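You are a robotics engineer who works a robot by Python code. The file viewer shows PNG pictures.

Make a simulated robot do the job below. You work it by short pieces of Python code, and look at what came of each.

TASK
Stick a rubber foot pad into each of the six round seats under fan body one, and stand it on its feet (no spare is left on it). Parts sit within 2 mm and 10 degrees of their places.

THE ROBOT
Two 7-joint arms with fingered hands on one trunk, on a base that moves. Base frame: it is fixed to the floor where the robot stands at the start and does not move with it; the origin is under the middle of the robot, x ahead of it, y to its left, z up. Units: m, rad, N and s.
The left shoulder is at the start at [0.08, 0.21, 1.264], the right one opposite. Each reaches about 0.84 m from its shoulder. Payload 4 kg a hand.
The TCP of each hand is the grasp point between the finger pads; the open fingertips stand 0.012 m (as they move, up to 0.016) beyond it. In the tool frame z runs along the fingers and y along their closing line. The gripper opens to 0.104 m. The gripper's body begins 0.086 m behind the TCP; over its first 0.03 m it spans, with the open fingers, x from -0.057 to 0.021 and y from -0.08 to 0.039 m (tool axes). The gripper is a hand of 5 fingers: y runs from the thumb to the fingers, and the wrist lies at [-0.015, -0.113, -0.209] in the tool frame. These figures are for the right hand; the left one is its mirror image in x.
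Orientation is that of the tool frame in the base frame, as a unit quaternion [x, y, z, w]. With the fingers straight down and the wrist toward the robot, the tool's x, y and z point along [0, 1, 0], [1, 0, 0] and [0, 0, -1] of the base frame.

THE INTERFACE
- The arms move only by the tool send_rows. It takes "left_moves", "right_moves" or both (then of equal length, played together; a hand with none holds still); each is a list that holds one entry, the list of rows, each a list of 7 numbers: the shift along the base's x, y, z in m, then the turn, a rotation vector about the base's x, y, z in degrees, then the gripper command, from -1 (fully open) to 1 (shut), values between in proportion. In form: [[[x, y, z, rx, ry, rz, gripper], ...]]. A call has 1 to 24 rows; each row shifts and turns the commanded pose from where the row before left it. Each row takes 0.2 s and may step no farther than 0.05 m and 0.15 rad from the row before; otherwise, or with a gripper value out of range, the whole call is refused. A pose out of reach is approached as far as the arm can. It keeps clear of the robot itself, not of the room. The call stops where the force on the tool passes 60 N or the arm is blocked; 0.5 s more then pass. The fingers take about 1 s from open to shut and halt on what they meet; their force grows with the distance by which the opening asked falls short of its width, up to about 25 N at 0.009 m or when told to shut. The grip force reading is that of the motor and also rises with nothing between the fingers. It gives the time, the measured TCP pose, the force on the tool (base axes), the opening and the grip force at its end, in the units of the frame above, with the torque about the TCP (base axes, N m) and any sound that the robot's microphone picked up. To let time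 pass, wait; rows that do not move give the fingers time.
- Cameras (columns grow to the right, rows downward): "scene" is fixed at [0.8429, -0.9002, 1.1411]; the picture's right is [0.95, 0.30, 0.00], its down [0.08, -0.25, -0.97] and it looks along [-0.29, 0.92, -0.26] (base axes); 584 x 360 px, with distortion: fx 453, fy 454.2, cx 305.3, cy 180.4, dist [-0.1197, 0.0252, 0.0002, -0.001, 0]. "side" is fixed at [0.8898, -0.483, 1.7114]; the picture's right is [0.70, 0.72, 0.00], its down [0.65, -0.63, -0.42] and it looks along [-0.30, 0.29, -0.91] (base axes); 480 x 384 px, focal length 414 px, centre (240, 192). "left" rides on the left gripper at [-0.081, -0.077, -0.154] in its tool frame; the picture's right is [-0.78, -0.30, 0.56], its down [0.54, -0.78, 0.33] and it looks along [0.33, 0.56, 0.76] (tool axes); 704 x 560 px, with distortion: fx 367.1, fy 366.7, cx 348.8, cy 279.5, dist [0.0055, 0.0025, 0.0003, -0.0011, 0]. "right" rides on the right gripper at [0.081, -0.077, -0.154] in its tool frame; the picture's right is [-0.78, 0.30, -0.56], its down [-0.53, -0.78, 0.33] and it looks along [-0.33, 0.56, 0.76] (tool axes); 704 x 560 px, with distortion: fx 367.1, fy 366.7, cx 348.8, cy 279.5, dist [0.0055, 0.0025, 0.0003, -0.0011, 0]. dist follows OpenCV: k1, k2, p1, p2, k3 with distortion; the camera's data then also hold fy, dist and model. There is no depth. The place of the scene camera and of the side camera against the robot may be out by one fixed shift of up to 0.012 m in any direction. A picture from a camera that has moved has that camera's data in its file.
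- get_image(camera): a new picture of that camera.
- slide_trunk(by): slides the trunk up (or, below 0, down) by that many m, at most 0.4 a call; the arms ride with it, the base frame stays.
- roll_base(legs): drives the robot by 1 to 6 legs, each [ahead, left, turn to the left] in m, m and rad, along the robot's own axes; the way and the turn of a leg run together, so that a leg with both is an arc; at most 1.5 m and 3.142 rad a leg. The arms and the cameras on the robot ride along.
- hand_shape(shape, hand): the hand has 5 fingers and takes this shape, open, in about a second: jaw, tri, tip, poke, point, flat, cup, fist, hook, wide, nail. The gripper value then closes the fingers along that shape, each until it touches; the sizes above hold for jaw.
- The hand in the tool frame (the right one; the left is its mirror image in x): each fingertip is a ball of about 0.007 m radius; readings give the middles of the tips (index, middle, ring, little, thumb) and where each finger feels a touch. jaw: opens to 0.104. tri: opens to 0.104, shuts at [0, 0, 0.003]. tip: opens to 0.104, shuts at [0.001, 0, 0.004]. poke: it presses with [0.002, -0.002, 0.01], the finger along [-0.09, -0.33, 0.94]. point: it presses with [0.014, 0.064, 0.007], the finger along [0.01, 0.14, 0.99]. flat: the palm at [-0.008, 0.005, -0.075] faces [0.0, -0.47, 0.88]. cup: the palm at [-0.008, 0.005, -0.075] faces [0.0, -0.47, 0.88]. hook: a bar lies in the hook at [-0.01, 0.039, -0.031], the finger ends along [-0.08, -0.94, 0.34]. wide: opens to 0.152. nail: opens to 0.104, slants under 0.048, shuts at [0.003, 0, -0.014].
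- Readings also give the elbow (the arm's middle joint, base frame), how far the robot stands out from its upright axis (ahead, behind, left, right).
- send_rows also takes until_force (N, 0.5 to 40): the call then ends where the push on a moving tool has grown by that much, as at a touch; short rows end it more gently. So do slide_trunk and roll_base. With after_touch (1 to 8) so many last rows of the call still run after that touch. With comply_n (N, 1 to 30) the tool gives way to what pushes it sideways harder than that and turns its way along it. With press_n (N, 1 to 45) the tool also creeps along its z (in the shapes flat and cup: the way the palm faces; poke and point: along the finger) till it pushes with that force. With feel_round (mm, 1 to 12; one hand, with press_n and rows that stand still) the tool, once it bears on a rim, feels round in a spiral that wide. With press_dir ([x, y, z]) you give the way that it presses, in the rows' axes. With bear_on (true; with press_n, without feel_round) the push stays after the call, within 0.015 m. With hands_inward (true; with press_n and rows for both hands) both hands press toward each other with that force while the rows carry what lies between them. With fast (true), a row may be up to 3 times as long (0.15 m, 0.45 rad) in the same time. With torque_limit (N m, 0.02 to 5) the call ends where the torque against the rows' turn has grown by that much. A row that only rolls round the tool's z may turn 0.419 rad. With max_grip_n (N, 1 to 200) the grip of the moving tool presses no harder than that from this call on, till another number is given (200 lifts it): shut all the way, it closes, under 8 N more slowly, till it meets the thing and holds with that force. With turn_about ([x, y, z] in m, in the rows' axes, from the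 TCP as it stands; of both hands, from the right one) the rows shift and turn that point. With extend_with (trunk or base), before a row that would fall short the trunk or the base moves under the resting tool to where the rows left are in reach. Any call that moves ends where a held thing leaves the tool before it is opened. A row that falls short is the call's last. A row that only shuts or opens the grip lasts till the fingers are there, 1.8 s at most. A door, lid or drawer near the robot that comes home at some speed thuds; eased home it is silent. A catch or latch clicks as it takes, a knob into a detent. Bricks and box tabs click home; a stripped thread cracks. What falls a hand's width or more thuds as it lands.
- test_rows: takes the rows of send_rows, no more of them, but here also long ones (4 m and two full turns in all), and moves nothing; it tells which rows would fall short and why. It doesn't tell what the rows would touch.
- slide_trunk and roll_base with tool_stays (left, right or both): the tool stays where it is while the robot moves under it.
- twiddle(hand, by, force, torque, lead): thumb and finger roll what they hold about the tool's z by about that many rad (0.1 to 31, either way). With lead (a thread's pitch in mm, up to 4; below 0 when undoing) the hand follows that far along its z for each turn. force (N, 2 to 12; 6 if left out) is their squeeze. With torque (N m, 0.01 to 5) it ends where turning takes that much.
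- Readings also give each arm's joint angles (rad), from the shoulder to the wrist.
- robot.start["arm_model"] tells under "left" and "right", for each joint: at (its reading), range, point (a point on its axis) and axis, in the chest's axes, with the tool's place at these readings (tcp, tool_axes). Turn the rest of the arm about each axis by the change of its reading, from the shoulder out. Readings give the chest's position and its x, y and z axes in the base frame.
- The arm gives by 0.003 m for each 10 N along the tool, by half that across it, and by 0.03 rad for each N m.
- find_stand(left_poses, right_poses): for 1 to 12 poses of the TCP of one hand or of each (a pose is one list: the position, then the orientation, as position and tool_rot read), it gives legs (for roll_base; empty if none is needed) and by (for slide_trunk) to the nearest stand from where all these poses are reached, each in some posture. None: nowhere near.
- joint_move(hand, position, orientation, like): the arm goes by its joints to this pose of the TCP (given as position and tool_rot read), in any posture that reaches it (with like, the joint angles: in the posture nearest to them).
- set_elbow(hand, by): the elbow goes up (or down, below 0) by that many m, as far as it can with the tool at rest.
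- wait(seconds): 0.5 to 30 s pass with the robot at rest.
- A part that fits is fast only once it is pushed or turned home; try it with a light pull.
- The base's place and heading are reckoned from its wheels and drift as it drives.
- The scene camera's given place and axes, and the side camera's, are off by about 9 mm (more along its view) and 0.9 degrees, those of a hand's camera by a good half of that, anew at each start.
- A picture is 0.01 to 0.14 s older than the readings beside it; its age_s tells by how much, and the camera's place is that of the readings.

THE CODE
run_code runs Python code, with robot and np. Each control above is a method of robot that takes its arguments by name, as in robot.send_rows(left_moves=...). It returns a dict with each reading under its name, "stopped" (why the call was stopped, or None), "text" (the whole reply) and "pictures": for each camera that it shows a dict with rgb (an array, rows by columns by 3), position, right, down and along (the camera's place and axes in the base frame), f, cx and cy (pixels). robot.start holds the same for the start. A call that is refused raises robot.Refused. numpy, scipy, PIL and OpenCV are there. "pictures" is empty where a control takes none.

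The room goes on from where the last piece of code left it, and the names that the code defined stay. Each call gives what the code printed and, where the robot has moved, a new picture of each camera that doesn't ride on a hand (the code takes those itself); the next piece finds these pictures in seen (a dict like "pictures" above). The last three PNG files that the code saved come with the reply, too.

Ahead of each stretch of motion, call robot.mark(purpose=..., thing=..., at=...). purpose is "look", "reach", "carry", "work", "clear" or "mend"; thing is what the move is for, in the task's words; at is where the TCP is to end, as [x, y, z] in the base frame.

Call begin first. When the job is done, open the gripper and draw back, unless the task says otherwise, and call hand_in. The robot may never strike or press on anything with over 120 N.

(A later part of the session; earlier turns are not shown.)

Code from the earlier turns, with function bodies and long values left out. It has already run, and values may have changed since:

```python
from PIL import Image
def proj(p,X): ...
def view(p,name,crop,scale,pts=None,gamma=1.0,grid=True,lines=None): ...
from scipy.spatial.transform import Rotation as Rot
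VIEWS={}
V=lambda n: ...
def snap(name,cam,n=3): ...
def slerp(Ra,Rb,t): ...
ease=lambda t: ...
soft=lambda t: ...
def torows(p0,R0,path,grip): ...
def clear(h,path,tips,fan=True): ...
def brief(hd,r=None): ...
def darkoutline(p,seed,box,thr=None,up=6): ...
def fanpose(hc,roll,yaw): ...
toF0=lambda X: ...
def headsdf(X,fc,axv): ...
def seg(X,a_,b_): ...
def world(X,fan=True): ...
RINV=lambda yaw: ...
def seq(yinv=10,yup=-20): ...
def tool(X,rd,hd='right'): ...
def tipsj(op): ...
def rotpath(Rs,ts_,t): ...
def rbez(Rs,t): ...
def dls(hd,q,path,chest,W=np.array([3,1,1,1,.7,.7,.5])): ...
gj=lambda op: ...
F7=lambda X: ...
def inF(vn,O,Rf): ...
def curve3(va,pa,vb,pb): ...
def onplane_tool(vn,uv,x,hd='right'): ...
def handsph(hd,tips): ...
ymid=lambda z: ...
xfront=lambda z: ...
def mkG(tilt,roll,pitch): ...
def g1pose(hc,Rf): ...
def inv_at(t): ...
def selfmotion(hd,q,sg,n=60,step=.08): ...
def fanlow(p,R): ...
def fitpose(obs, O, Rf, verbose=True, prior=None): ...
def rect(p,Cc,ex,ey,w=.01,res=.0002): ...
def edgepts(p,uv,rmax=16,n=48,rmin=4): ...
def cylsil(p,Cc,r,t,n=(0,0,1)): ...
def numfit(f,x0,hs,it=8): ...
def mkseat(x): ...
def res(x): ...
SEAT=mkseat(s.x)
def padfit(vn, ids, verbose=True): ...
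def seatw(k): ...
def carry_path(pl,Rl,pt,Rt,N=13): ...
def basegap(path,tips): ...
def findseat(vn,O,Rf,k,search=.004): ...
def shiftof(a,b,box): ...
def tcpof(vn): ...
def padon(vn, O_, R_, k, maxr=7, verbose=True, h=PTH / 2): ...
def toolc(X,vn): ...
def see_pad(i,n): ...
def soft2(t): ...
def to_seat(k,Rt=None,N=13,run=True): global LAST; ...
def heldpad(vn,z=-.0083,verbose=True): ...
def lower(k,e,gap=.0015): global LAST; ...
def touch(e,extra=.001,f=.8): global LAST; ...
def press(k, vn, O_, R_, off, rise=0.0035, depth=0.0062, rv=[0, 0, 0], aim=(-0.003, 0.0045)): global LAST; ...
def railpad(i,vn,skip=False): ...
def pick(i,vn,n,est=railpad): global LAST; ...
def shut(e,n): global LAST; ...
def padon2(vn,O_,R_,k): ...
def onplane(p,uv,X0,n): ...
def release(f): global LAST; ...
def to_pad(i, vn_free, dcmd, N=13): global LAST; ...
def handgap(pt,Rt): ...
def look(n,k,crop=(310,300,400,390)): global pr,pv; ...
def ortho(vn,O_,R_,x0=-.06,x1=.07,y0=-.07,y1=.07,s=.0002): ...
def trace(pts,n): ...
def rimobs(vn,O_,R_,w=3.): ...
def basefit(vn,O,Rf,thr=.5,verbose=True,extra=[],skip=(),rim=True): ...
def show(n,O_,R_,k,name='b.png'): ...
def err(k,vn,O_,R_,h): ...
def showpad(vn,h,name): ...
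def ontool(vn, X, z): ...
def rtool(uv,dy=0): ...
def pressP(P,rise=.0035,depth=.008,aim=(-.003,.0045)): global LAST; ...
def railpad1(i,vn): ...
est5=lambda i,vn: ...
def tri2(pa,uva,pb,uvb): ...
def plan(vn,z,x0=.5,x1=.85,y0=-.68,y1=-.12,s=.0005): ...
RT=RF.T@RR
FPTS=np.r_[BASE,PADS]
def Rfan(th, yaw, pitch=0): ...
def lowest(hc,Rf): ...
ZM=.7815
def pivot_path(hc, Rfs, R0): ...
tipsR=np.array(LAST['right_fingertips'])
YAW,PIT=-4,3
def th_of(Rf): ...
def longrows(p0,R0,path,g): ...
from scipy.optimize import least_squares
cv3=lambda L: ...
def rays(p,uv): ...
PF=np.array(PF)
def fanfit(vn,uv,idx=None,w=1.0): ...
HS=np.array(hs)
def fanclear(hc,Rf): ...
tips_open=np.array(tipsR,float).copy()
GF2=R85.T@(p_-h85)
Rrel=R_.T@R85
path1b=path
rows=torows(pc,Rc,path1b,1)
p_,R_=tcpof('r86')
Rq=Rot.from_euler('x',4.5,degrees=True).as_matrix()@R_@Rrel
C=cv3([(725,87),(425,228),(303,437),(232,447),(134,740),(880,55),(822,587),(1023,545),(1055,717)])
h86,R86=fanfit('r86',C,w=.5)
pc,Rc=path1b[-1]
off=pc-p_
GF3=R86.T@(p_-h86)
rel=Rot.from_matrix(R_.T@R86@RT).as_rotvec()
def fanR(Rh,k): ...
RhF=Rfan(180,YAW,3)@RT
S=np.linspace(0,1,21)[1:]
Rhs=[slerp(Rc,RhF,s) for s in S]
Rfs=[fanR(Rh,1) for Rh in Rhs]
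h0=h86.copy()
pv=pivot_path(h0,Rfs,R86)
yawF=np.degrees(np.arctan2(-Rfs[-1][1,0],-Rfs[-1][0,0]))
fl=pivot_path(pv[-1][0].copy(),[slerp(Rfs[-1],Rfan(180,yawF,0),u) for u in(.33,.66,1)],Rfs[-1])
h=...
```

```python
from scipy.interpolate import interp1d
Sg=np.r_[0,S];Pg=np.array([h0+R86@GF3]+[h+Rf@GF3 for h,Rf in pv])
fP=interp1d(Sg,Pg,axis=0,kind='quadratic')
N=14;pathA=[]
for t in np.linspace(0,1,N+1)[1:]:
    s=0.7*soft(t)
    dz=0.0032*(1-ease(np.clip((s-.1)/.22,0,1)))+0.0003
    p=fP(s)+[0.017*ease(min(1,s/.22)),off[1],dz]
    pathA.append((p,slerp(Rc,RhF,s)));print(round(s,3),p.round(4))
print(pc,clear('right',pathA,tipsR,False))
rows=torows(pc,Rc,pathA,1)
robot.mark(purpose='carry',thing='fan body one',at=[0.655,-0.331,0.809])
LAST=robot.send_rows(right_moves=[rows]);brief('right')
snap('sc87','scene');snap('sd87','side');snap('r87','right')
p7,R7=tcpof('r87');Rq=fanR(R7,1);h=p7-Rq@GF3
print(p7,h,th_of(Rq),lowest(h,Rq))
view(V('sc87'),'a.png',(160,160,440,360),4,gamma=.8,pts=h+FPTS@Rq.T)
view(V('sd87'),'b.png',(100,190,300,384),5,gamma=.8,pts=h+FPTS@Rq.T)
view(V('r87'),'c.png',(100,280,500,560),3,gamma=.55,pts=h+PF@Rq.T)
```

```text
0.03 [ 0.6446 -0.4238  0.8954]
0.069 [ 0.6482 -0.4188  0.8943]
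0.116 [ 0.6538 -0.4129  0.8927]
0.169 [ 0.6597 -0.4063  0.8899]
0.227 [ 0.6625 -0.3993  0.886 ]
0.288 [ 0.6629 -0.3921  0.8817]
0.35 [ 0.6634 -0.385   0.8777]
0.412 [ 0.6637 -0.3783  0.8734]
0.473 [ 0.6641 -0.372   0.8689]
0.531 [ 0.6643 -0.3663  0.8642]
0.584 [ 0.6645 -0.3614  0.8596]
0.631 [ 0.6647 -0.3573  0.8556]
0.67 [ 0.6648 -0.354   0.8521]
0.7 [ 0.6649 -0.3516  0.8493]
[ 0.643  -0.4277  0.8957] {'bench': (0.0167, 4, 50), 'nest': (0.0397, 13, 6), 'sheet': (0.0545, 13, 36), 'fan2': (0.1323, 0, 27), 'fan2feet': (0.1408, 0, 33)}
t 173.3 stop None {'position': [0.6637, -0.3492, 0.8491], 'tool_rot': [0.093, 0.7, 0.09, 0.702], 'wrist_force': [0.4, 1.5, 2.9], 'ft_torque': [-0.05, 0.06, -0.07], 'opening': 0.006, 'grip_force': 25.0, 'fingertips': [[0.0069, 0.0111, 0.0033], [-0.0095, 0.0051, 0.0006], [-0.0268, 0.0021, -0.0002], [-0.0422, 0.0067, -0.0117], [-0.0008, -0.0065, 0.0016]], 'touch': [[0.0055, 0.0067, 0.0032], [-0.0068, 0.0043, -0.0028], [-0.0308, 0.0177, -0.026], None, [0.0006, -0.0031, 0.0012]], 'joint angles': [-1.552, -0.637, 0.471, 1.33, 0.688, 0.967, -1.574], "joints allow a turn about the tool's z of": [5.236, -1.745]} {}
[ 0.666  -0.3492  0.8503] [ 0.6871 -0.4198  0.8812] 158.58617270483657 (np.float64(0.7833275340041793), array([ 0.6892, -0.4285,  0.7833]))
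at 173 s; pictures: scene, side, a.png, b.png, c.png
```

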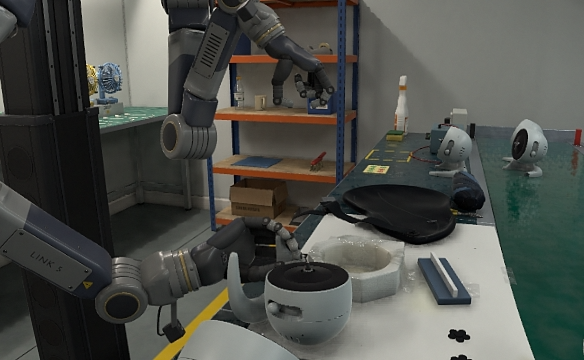

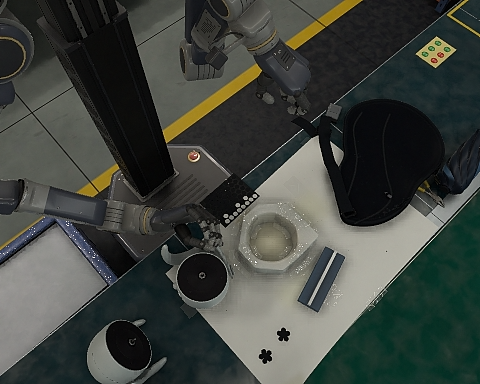

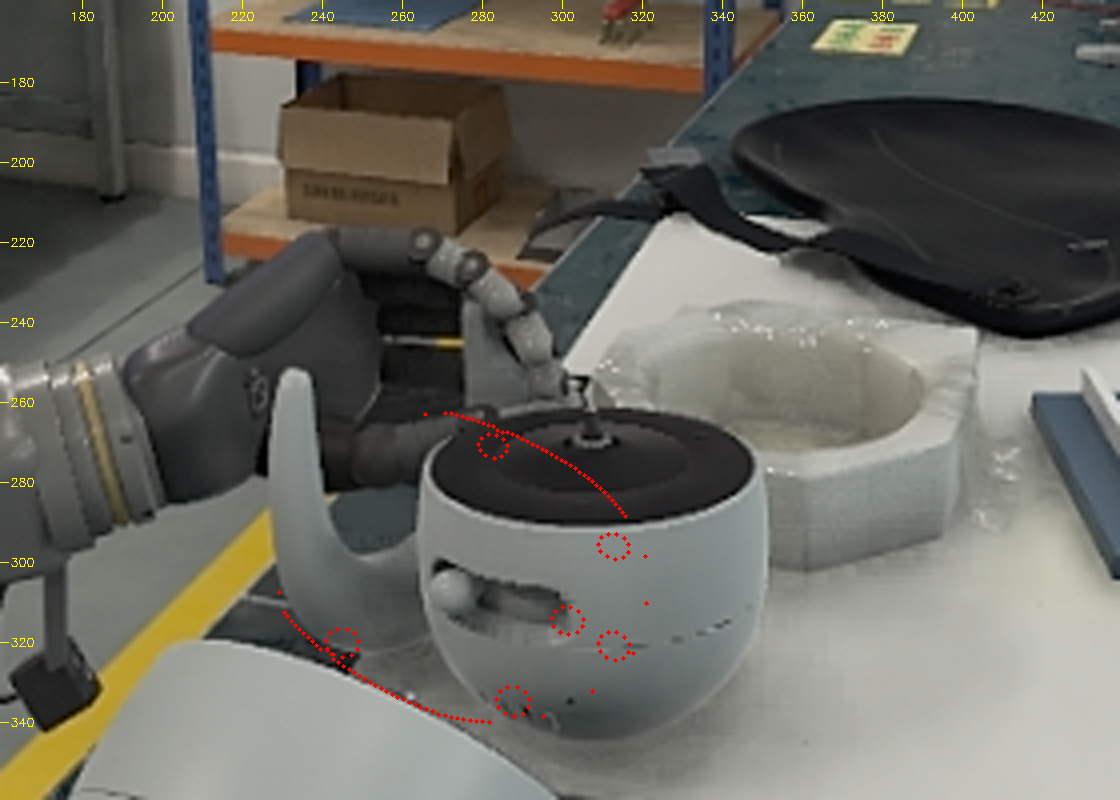

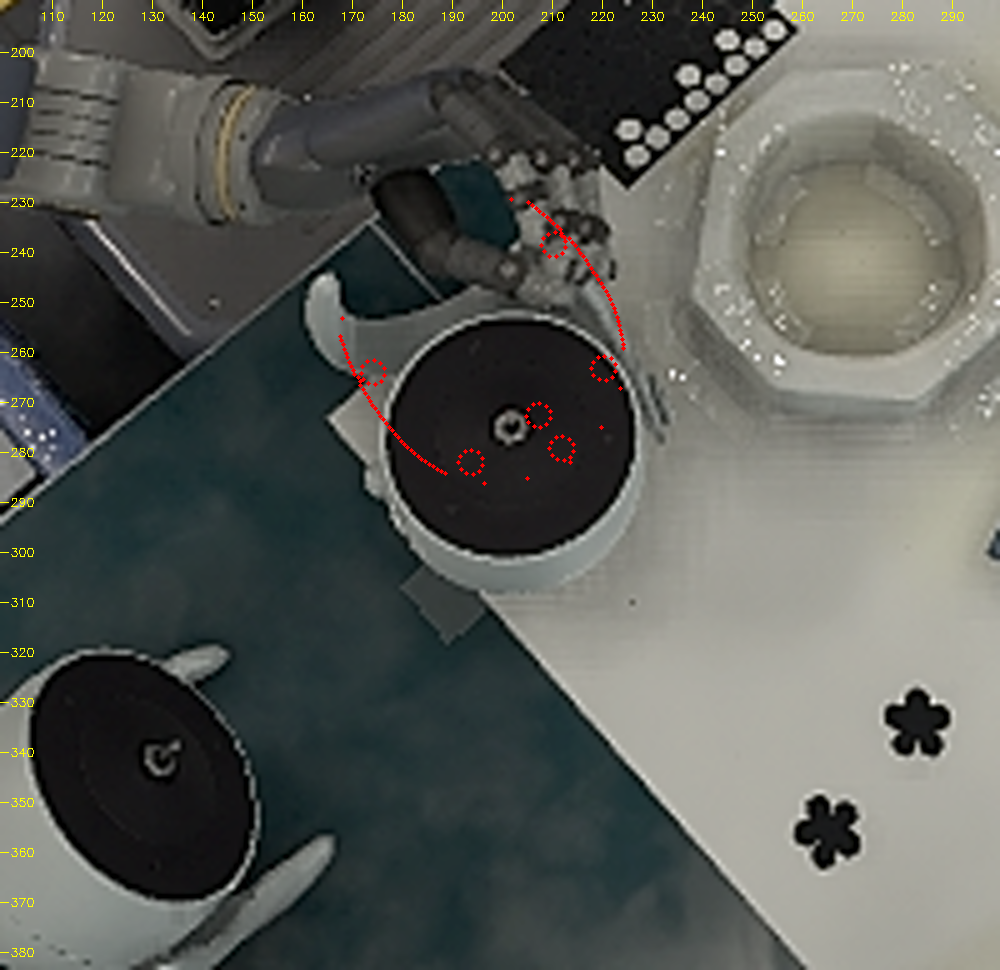

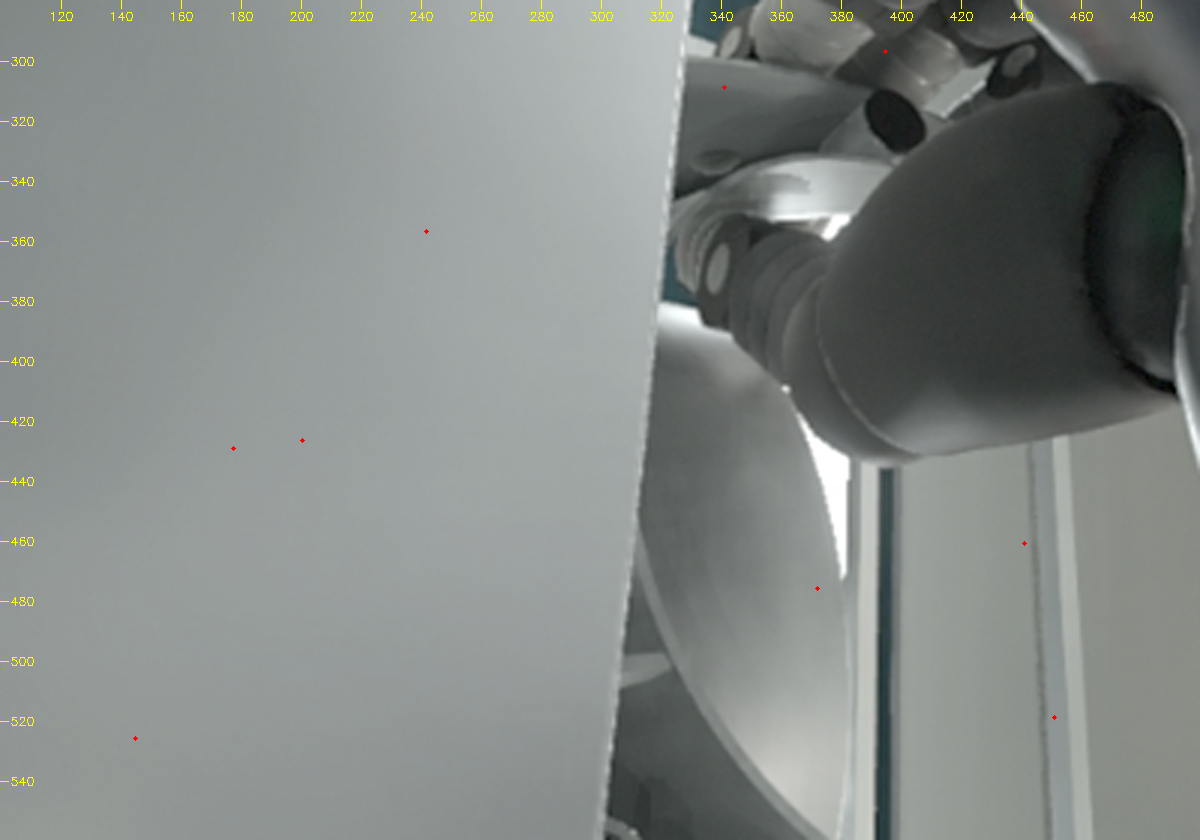

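```python
print(LAST['text'])
snap('l87','left')
view(V('r87'),'a.png',(0,0,704,560),1.6,gamma=.6)
view(V('l87'),'b.png',(0,0,704,560),1.6,gamma=.7)
view(V('sc87'),'c.png',(200,210,380,360),6.5,gamma=.6)
```

```text
clock: 173.3
left_position: [0.5995, -0.0986, 1.0315]
left_tool_rot: [0.605, 0.796, 0.0, 0.0]
left_wrist_force: [-0.3, -0.3, 0.1]
left_ft_torque: [0.01, 0.04, 0.02]
left_opening: 0.0297
left_grip_force: 0.1
left_shape: nail
left_fingertips: [[-0.0019, 0.022, -0.0145], [0.0086, -0.0037, -0.0472], [0.0251, -0.0075, -0.0553], [0.0369, -0.0078, -0.0626], [-0.0019, -0.0225, -0.0144]]
left_joint angles: [-1.084, 0.281, 0.611, 2.409, -0.642, -2.011, 0.262]
left_elbow: [0.3568, -0.0896, 0.9755]
right_position: [0.6637, -0.3492, 0.8491]
right_tool_rot: [0.093, 0.7, 0.09, 0.702]
right_wrist_force: [0.4, 1.5, 2.9]
right_ft_torque: [-0.05, 0.06, -0.07]
right_opening: 0.006
right_grip_force: 25.0
right_shape: jaw
right_fingertips: [[0.0069, 0.0111, 0.0033], [-0.0095, 0.0051, 0.0006], [-0.0268, 0.0021, -0.0002], [-0.0422, 0.0067, -0.0117], [-0.0008, -0.0065, 0.0016]]
right_touch: [[0.0055, 0.0067, 0.0032], [-0.0068, 0.0043, -0.0028], [-0.0308, 0.0177, -0.026], -, [0.0006, -0.0031, 0.0012]]
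right_joint angles: [-1.552, -0.637, 0.471, 1.33, 0.688, 0.967, -1.574]
right_elbow: [0.3131, -0.6394, 1.0356]
right joints allow a turn about the tool's z of: [5.236, -1.745]
trunk travel left (down, up): [-0.64, 0.2]
robot x, y, heading: [0.2522, -0.2347, -0.012]
stands out: [0.429, 0.27, 0.297, 0.478]
chest position: [0.2514, -0.2365, 1.265]
chest axes: [[0.9999, -0.01, -0.0012], [0.01, 0.9999, 0.0003], [0.0012, -0.0003, 1.0]]
at 173 s; pictures: a.png, b.png, c.png
```

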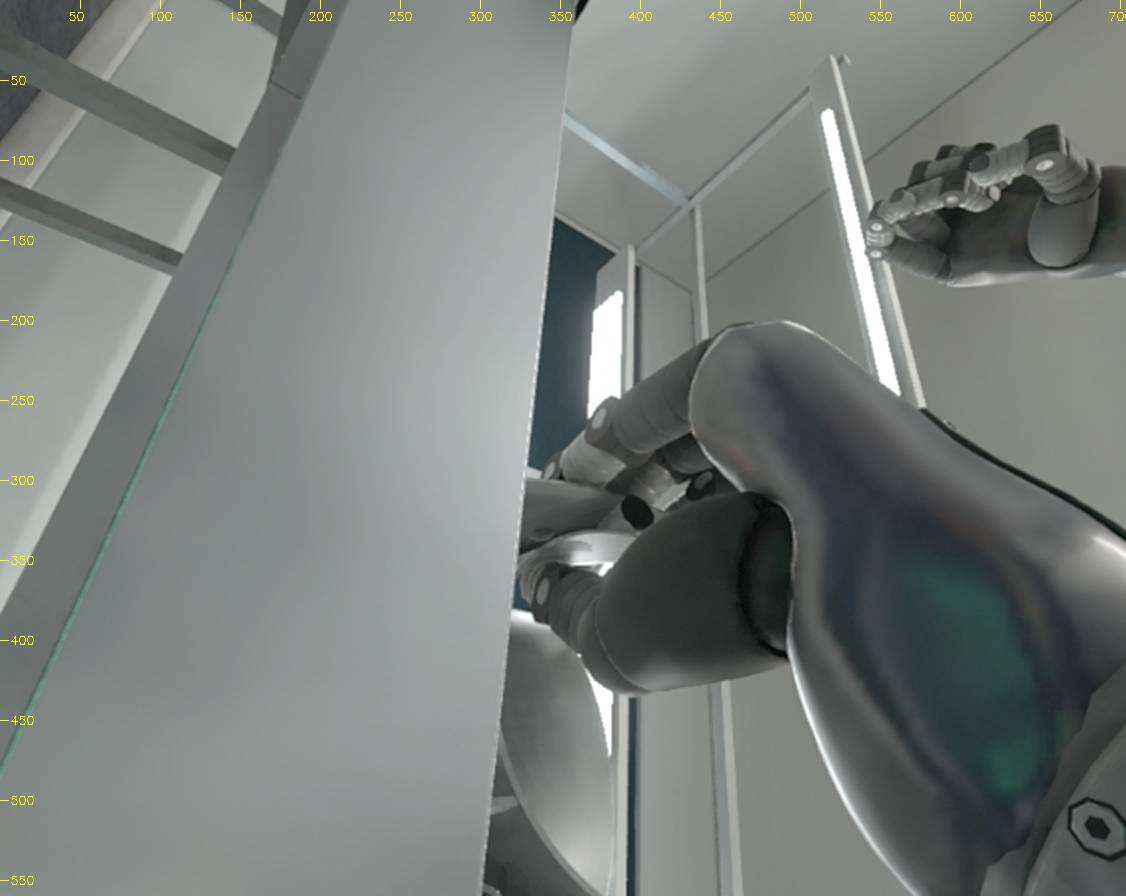

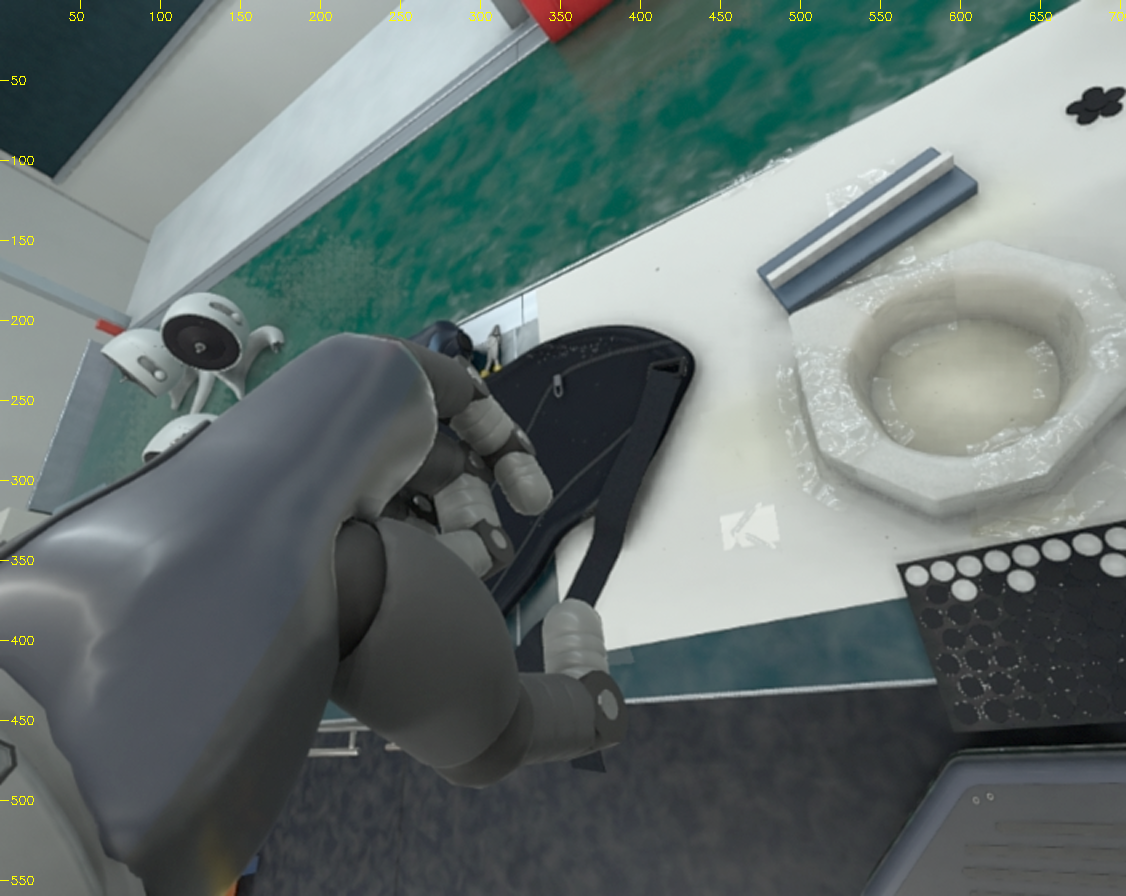

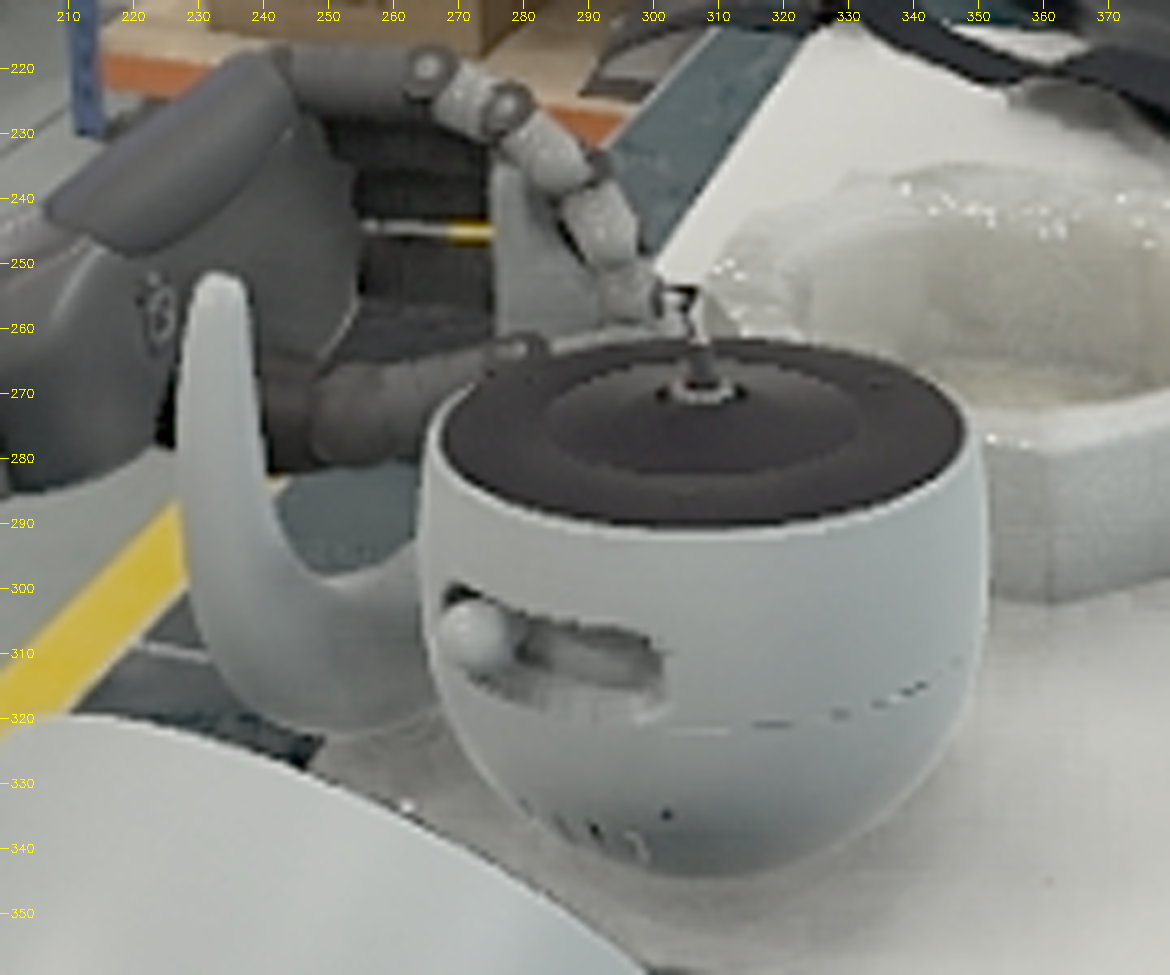

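```python
for k,v in VIEWS.items():
    rd=v.get('rd')
    if rd is not None and rd['clock']<45 and v['cam']=='right':
        print(k,rd['clock'],{a[6:]:rd.get(a) for a in('right_position','right_tool_rot','right_wrist_force','right_opening','right_grip_force','right_shape','right_fingertips','right_touch')})
print(list(VIEWS.keys()))
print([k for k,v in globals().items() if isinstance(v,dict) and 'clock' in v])
view(V('sd87'),'a.png',(140,195,260,325),8,gamma=.6)
```

```text
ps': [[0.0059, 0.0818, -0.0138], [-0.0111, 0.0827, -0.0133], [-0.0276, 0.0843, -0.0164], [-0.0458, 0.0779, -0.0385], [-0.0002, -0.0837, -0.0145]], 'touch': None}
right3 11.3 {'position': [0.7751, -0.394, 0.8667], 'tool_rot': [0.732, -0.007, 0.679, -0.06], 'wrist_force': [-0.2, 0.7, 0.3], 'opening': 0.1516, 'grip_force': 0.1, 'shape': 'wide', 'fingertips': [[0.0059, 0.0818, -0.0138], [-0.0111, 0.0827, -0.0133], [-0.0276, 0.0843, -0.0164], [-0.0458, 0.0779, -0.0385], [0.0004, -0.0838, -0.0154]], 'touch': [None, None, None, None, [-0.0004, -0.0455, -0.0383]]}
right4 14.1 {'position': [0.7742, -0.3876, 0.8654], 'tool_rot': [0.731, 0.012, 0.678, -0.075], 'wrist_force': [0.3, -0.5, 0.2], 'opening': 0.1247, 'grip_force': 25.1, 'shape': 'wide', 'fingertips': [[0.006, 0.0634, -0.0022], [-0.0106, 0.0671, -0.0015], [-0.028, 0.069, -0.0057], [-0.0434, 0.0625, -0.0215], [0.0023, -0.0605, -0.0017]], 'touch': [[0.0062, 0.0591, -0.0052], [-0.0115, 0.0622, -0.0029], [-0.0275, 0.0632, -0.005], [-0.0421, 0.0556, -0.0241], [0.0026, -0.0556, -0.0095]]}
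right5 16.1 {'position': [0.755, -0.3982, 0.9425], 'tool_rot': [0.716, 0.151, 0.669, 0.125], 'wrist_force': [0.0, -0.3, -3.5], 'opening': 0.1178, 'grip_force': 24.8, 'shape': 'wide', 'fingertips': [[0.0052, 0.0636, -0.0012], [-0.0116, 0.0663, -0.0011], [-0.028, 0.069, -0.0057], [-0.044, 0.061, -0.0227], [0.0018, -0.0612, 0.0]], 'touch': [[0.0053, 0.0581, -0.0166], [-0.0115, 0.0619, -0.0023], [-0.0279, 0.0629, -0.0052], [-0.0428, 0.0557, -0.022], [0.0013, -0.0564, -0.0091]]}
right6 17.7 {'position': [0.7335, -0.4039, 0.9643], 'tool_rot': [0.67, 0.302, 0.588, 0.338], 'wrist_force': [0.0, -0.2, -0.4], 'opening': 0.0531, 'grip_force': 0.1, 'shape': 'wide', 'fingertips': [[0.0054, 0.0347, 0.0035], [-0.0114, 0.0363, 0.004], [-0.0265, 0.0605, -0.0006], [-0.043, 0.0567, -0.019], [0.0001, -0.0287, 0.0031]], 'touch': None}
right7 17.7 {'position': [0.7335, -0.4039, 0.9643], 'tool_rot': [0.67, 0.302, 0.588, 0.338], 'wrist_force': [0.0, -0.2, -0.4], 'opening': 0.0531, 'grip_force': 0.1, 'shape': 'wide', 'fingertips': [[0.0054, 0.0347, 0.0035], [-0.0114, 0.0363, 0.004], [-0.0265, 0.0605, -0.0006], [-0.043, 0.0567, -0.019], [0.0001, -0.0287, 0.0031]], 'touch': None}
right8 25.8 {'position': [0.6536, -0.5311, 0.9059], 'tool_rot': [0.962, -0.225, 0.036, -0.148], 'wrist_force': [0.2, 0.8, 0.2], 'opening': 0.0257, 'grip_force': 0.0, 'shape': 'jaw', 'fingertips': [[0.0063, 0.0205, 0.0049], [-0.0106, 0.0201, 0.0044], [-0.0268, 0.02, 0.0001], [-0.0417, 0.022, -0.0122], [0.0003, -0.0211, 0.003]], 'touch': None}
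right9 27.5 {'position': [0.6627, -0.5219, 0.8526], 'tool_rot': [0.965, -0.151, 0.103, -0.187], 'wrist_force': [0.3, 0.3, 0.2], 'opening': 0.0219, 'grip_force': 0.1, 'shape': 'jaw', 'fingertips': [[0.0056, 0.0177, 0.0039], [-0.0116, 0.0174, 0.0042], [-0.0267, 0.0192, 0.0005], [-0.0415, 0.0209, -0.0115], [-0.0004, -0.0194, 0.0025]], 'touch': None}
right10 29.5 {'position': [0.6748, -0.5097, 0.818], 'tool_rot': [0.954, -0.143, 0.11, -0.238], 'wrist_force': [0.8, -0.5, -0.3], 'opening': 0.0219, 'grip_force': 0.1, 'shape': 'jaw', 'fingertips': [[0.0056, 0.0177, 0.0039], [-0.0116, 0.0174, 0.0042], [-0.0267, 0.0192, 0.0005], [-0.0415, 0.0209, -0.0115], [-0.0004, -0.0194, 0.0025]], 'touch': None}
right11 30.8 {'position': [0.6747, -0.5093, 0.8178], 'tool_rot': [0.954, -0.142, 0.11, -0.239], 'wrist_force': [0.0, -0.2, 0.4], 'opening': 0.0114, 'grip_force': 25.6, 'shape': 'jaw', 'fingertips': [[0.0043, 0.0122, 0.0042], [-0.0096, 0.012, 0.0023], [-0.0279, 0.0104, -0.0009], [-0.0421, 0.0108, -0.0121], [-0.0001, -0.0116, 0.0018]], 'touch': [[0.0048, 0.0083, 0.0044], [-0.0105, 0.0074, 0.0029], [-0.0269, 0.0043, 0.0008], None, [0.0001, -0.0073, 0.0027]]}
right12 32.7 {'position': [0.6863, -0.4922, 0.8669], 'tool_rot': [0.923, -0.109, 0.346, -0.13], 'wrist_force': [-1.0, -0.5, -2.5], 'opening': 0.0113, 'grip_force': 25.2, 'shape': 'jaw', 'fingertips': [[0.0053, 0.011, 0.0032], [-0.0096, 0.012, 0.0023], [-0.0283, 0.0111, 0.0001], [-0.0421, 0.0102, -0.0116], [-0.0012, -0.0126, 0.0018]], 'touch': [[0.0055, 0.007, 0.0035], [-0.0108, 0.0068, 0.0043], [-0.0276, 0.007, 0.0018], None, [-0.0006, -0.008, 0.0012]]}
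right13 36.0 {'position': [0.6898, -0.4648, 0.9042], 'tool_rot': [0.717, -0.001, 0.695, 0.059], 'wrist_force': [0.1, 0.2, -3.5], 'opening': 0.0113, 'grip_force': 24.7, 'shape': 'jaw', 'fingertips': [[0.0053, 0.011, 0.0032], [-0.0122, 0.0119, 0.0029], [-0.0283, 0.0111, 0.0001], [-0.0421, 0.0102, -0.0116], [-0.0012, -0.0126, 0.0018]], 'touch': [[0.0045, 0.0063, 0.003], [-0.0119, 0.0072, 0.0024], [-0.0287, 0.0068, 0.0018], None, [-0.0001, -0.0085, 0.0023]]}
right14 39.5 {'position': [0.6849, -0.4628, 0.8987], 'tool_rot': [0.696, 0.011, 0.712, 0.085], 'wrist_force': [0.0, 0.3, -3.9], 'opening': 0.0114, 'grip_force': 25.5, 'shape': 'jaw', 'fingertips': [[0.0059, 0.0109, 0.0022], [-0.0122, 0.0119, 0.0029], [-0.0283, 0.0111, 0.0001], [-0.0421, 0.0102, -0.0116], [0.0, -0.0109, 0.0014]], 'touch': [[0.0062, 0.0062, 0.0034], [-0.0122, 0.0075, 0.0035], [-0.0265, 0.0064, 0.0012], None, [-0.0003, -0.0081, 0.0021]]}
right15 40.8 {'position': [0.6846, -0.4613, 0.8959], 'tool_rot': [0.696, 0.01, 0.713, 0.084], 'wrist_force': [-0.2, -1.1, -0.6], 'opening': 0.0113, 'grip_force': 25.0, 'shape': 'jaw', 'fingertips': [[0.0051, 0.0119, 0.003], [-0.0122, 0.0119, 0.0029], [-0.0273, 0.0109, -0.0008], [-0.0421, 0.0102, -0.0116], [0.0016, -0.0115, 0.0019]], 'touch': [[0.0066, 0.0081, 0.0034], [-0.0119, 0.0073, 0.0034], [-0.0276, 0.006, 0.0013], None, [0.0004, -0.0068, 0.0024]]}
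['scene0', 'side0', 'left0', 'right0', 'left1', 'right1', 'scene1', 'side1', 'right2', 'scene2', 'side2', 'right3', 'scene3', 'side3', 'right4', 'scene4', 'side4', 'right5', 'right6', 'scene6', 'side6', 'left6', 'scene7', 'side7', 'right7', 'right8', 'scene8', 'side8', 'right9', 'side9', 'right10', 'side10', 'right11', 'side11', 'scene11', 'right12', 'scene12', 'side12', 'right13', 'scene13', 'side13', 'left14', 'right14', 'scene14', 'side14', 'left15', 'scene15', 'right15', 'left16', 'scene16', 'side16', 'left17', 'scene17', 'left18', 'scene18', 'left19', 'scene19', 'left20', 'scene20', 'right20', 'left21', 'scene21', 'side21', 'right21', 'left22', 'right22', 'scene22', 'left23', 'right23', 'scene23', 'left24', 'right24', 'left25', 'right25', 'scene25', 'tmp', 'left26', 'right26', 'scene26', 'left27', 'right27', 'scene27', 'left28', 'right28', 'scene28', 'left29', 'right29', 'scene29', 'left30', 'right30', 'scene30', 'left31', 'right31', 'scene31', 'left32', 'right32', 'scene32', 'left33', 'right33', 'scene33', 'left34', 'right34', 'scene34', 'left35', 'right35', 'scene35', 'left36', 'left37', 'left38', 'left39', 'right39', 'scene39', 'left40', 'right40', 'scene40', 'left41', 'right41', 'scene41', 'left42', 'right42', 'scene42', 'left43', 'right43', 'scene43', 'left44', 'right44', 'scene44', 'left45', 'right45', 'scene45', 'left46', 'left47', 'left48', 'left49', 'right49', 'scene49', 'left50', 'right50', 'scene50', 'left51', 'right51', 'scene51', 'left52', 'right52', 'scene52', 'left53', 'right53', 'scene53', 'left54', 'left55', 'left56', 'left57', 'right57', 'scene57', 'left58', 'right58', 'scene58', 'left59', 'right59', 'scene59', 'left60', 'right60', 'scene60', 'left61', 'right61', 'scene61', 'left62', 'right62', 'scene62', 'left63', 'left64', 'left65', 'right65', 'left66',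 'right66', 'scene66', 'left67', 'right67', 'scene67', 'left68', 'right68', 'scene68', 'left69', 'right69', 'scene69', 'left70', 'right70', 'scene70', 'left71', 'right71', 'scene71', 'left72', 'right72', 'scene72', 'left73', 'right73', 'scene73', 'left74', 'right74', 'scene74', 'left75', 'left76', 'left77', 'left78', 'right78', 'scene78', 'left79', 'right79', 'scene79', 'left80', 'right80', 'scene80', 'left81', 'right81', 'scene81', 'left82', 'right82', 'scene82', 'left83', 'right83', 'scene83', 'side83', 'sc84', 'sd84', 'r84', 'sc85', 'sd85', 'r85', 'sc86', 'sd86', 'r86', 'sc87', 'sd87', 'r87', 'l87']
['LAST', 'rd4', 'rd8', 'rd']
at 173 s; pictures: a.png
```

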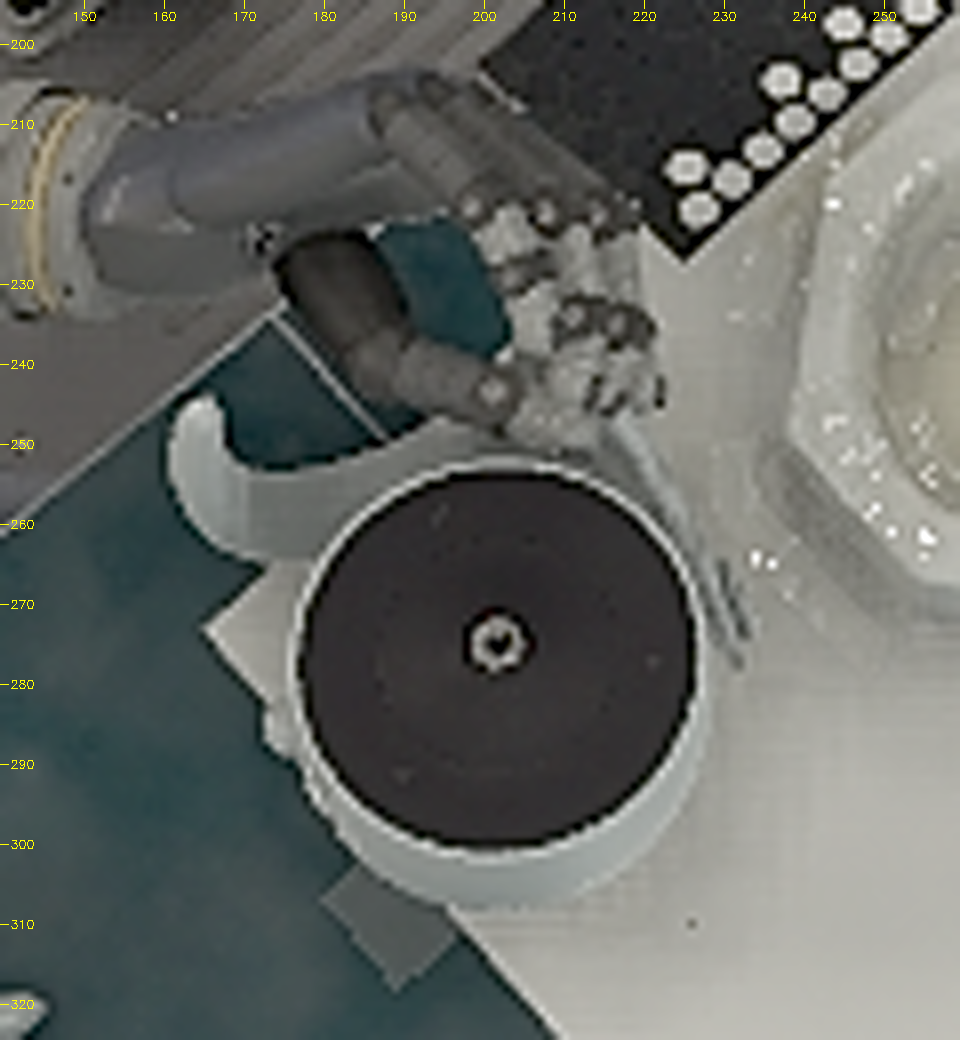

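```python
a=view(V('right4'),None,(150,150,650,560),2,gamma=.6);b=view(V('right5'),None,(150,150,650,560),2,gamma=.6)
Image.fromarray(a).save('a.png');Image.fromarray(b).save('b.png')
c=view(V('scene4'),None,(250,190,450,360),4,gamma=.7);d=view(V('side4'),None,(170,220,300,356),5,gamma=.7)
Image.fromarray(np.hstack([c,d])).save('c.png')
```

```text
at 173 s; pictures: a.png, b.png, c.png
```

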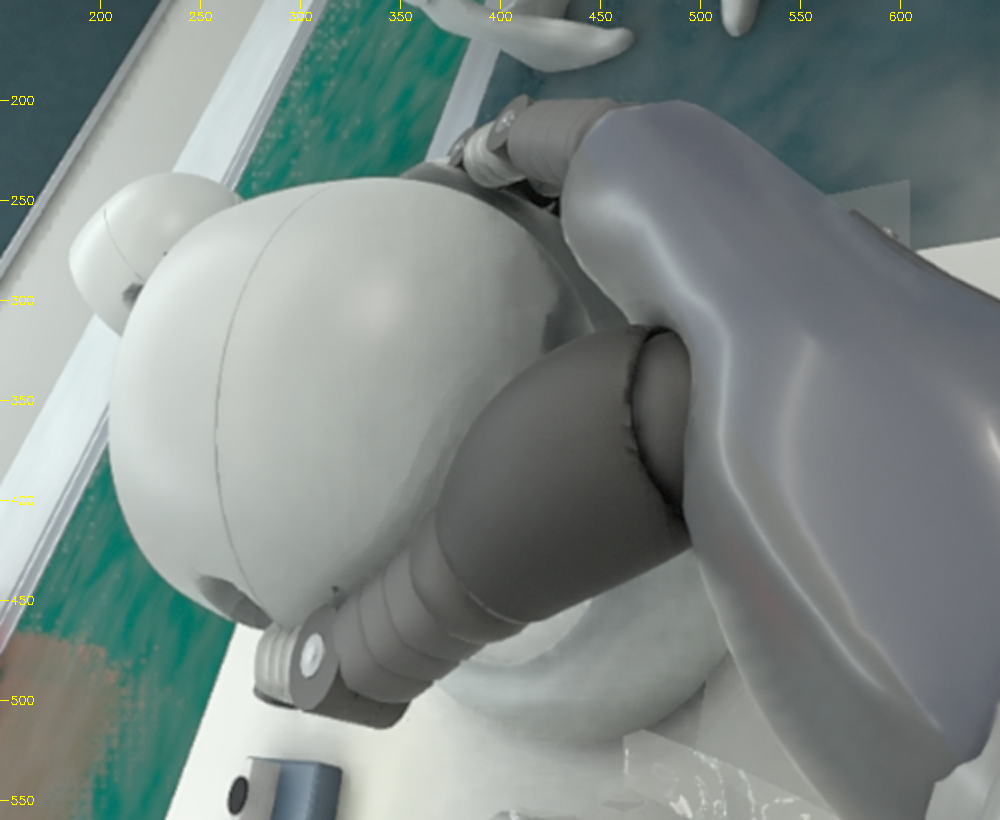

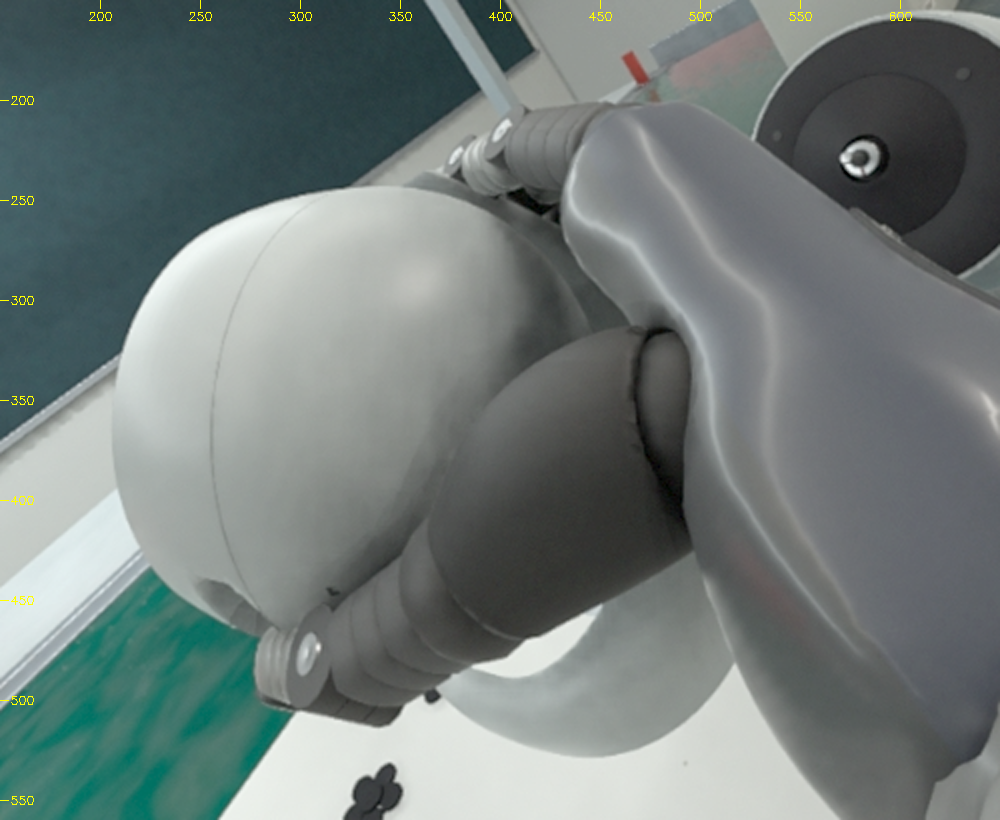

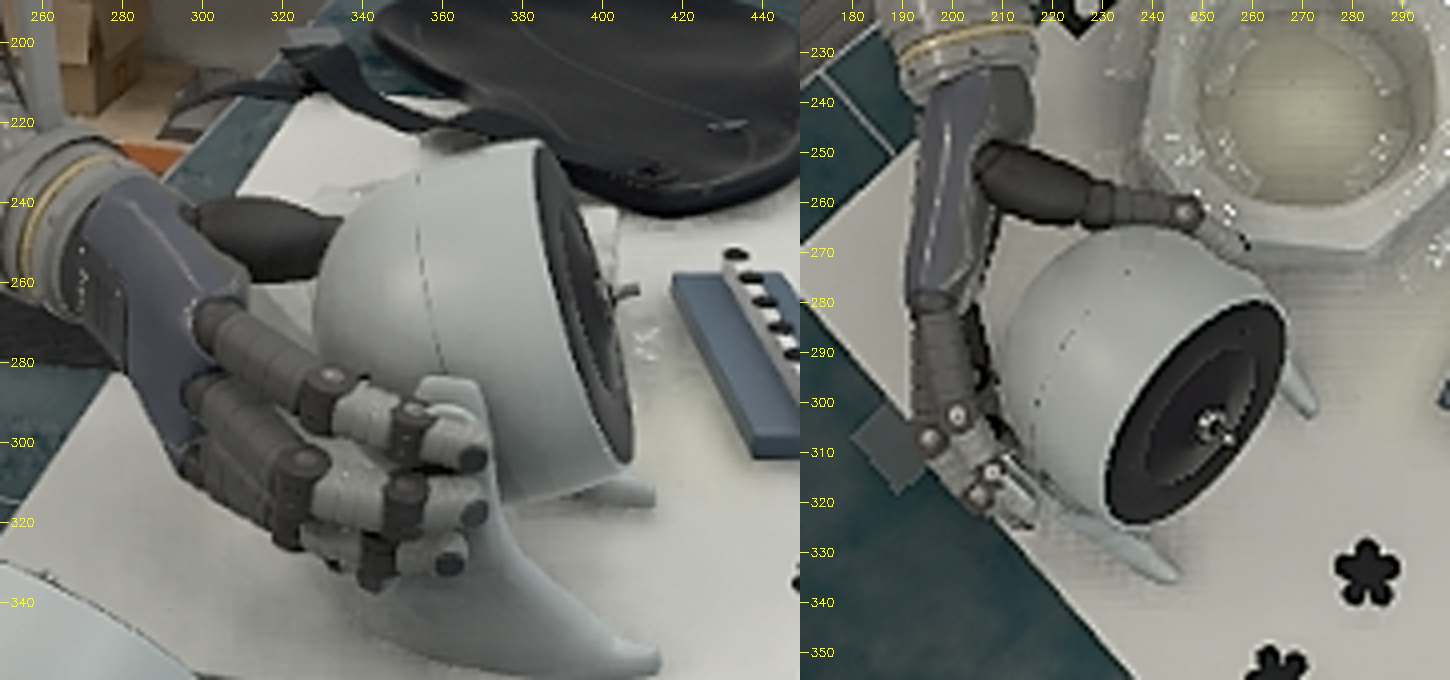

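```python
c=view(V('scene7'),None,(180,210,380,360),4,gamma=.7);d=view(V('side7'),None,(120,230,260,350),5,gamma=.7)
Image.fromarray(np.hstack([c,d])).save('b.png')
# features of the lying fan
sd=lambda X,Y:(140+(X+.5)/8-.5,195+(Y+.5)/8-.5)
sc=lambda X,Y:(200+(X+.5)/6.5-.5,210+(Y+.5)/6.5-.5)
def ring(r,x,n=72): return np.array([[x,r*np.cos(a),r*np.sin(a)] for a in np.linspace(0,2*np.pi,n,endpoint=False)])
sdrim=np.array([sd(*q) for q in[(500,457),(288,660),(712,650),(360,512),(650,520),(340,800),(660,805),(490,856)]])
scrim=np.array([sc(*q) for q in[(427,432),(978,432),(700,534),(520,505),(880,508),(860,352)]])
toeL=np.array([.061,.045,-.080])
def f(x):
    Rq=Rot.from_rotvec(x[3:6]).as_matrix()@Rg;h=x[:3];out=[]
    for vn,pts in(('sd87',sdrim),('sc87',scrim)):
        uv=proj(V(vn),h+ring(.0537,.0326,720)@Rq.T);out+=[np.linalg.norm(uv-q,axis=1).min() for q in pts]
    out+=list(proj(V('sd87'),h+Rq@toeL)[0]-sd(203,405))+list(proj(V('sc87'),h+Rq@toeL)[0]-sc(222,275))
    out+=list(proj(V('sd87'),h+Rq@[.047,0,0])[0]-sd(499,641))+list(proj(V('sc87'),h+Rq@[.047,0,0])[0]-sc(693,328))
    out+=list(.5*(proj(V('r87'),h+Rq@(SEAT['R1']+[0,0,-.0015]))[0]-cv3([(894,120)])[0]))
    out+=[(h[2]-ZM-.0548)/.001]
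    return np.array(out)
a_=np.radians(-37);zf=np.array([np.cos(a_),np.sin(a_),0]);xf=np.array([0,0,1.]);Rg=np.c_[xf,np.cross(zf,xf),zf]
r=least_squares(f,np.r_[.69,-.42,.836,0,0,0]);h87=r.x[:3];R87=Rot.from_rotvec(r.x[3:6]).as_matrix()@Rg
print(h87.round(4),R87.round(3),r.fun.round(1),lowest(h87,R87),(h87+FPTS@R87.T)[:,2].min())
print('tips in fan frame',((np.array(LAST['right_fingertips'])@R7.T+p7-h87)@R87).round(4))
M=np.r_[FPTS,ring(.0537,.0326,36),[toeL]]
c=view(V('sc87'),None,(200,210,380,360),5,gamma=.7,pts=h87+M@R87.T);d=view(V('sd87'),None,(140,195,260,320),6,gamma=.7,pts=h87+M@R87.T)
Image.fromarray(np.hstack([c,d])).save('a.png')
view(V('r87'),'c.png',(280,260,500,560),3,gamma=.55,pts=h87+M@R87.T)
```

```text
[ 0.7025 -0.4164  0.8361] [[-0.048 -0.314  0.948]
 [ 0.108 -0.945 -0.307]
 [ 0.993  0.088  0.079]] [ 0.3  0.4  0.2  0.4  0.9  0.3  1.1  1.4  1.3  0.9  1.   0.3  0.8  1.2
 -0.   1.   0.  -0.7 -0.1 -0.8  1.1  2.9 -0.1 -0.2 -0.2] (np.float64(0.780790907584772), array([ 0.6252, -0.3959,  0.7808])) 0.780790907584772
tips in fan frame [[ 0.0206 -0.064  -0.0551]
 [ 0.0338 -0.0524 -0.0535]
 [ 0.0489 -0.0438 -0.0508]
 [ 0.0655 -0.0393 -0.0607]
 [ 0.0215 -0.0452 -0.0507]]
at 173 s; pictures: b.png, a.png, c.png
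```

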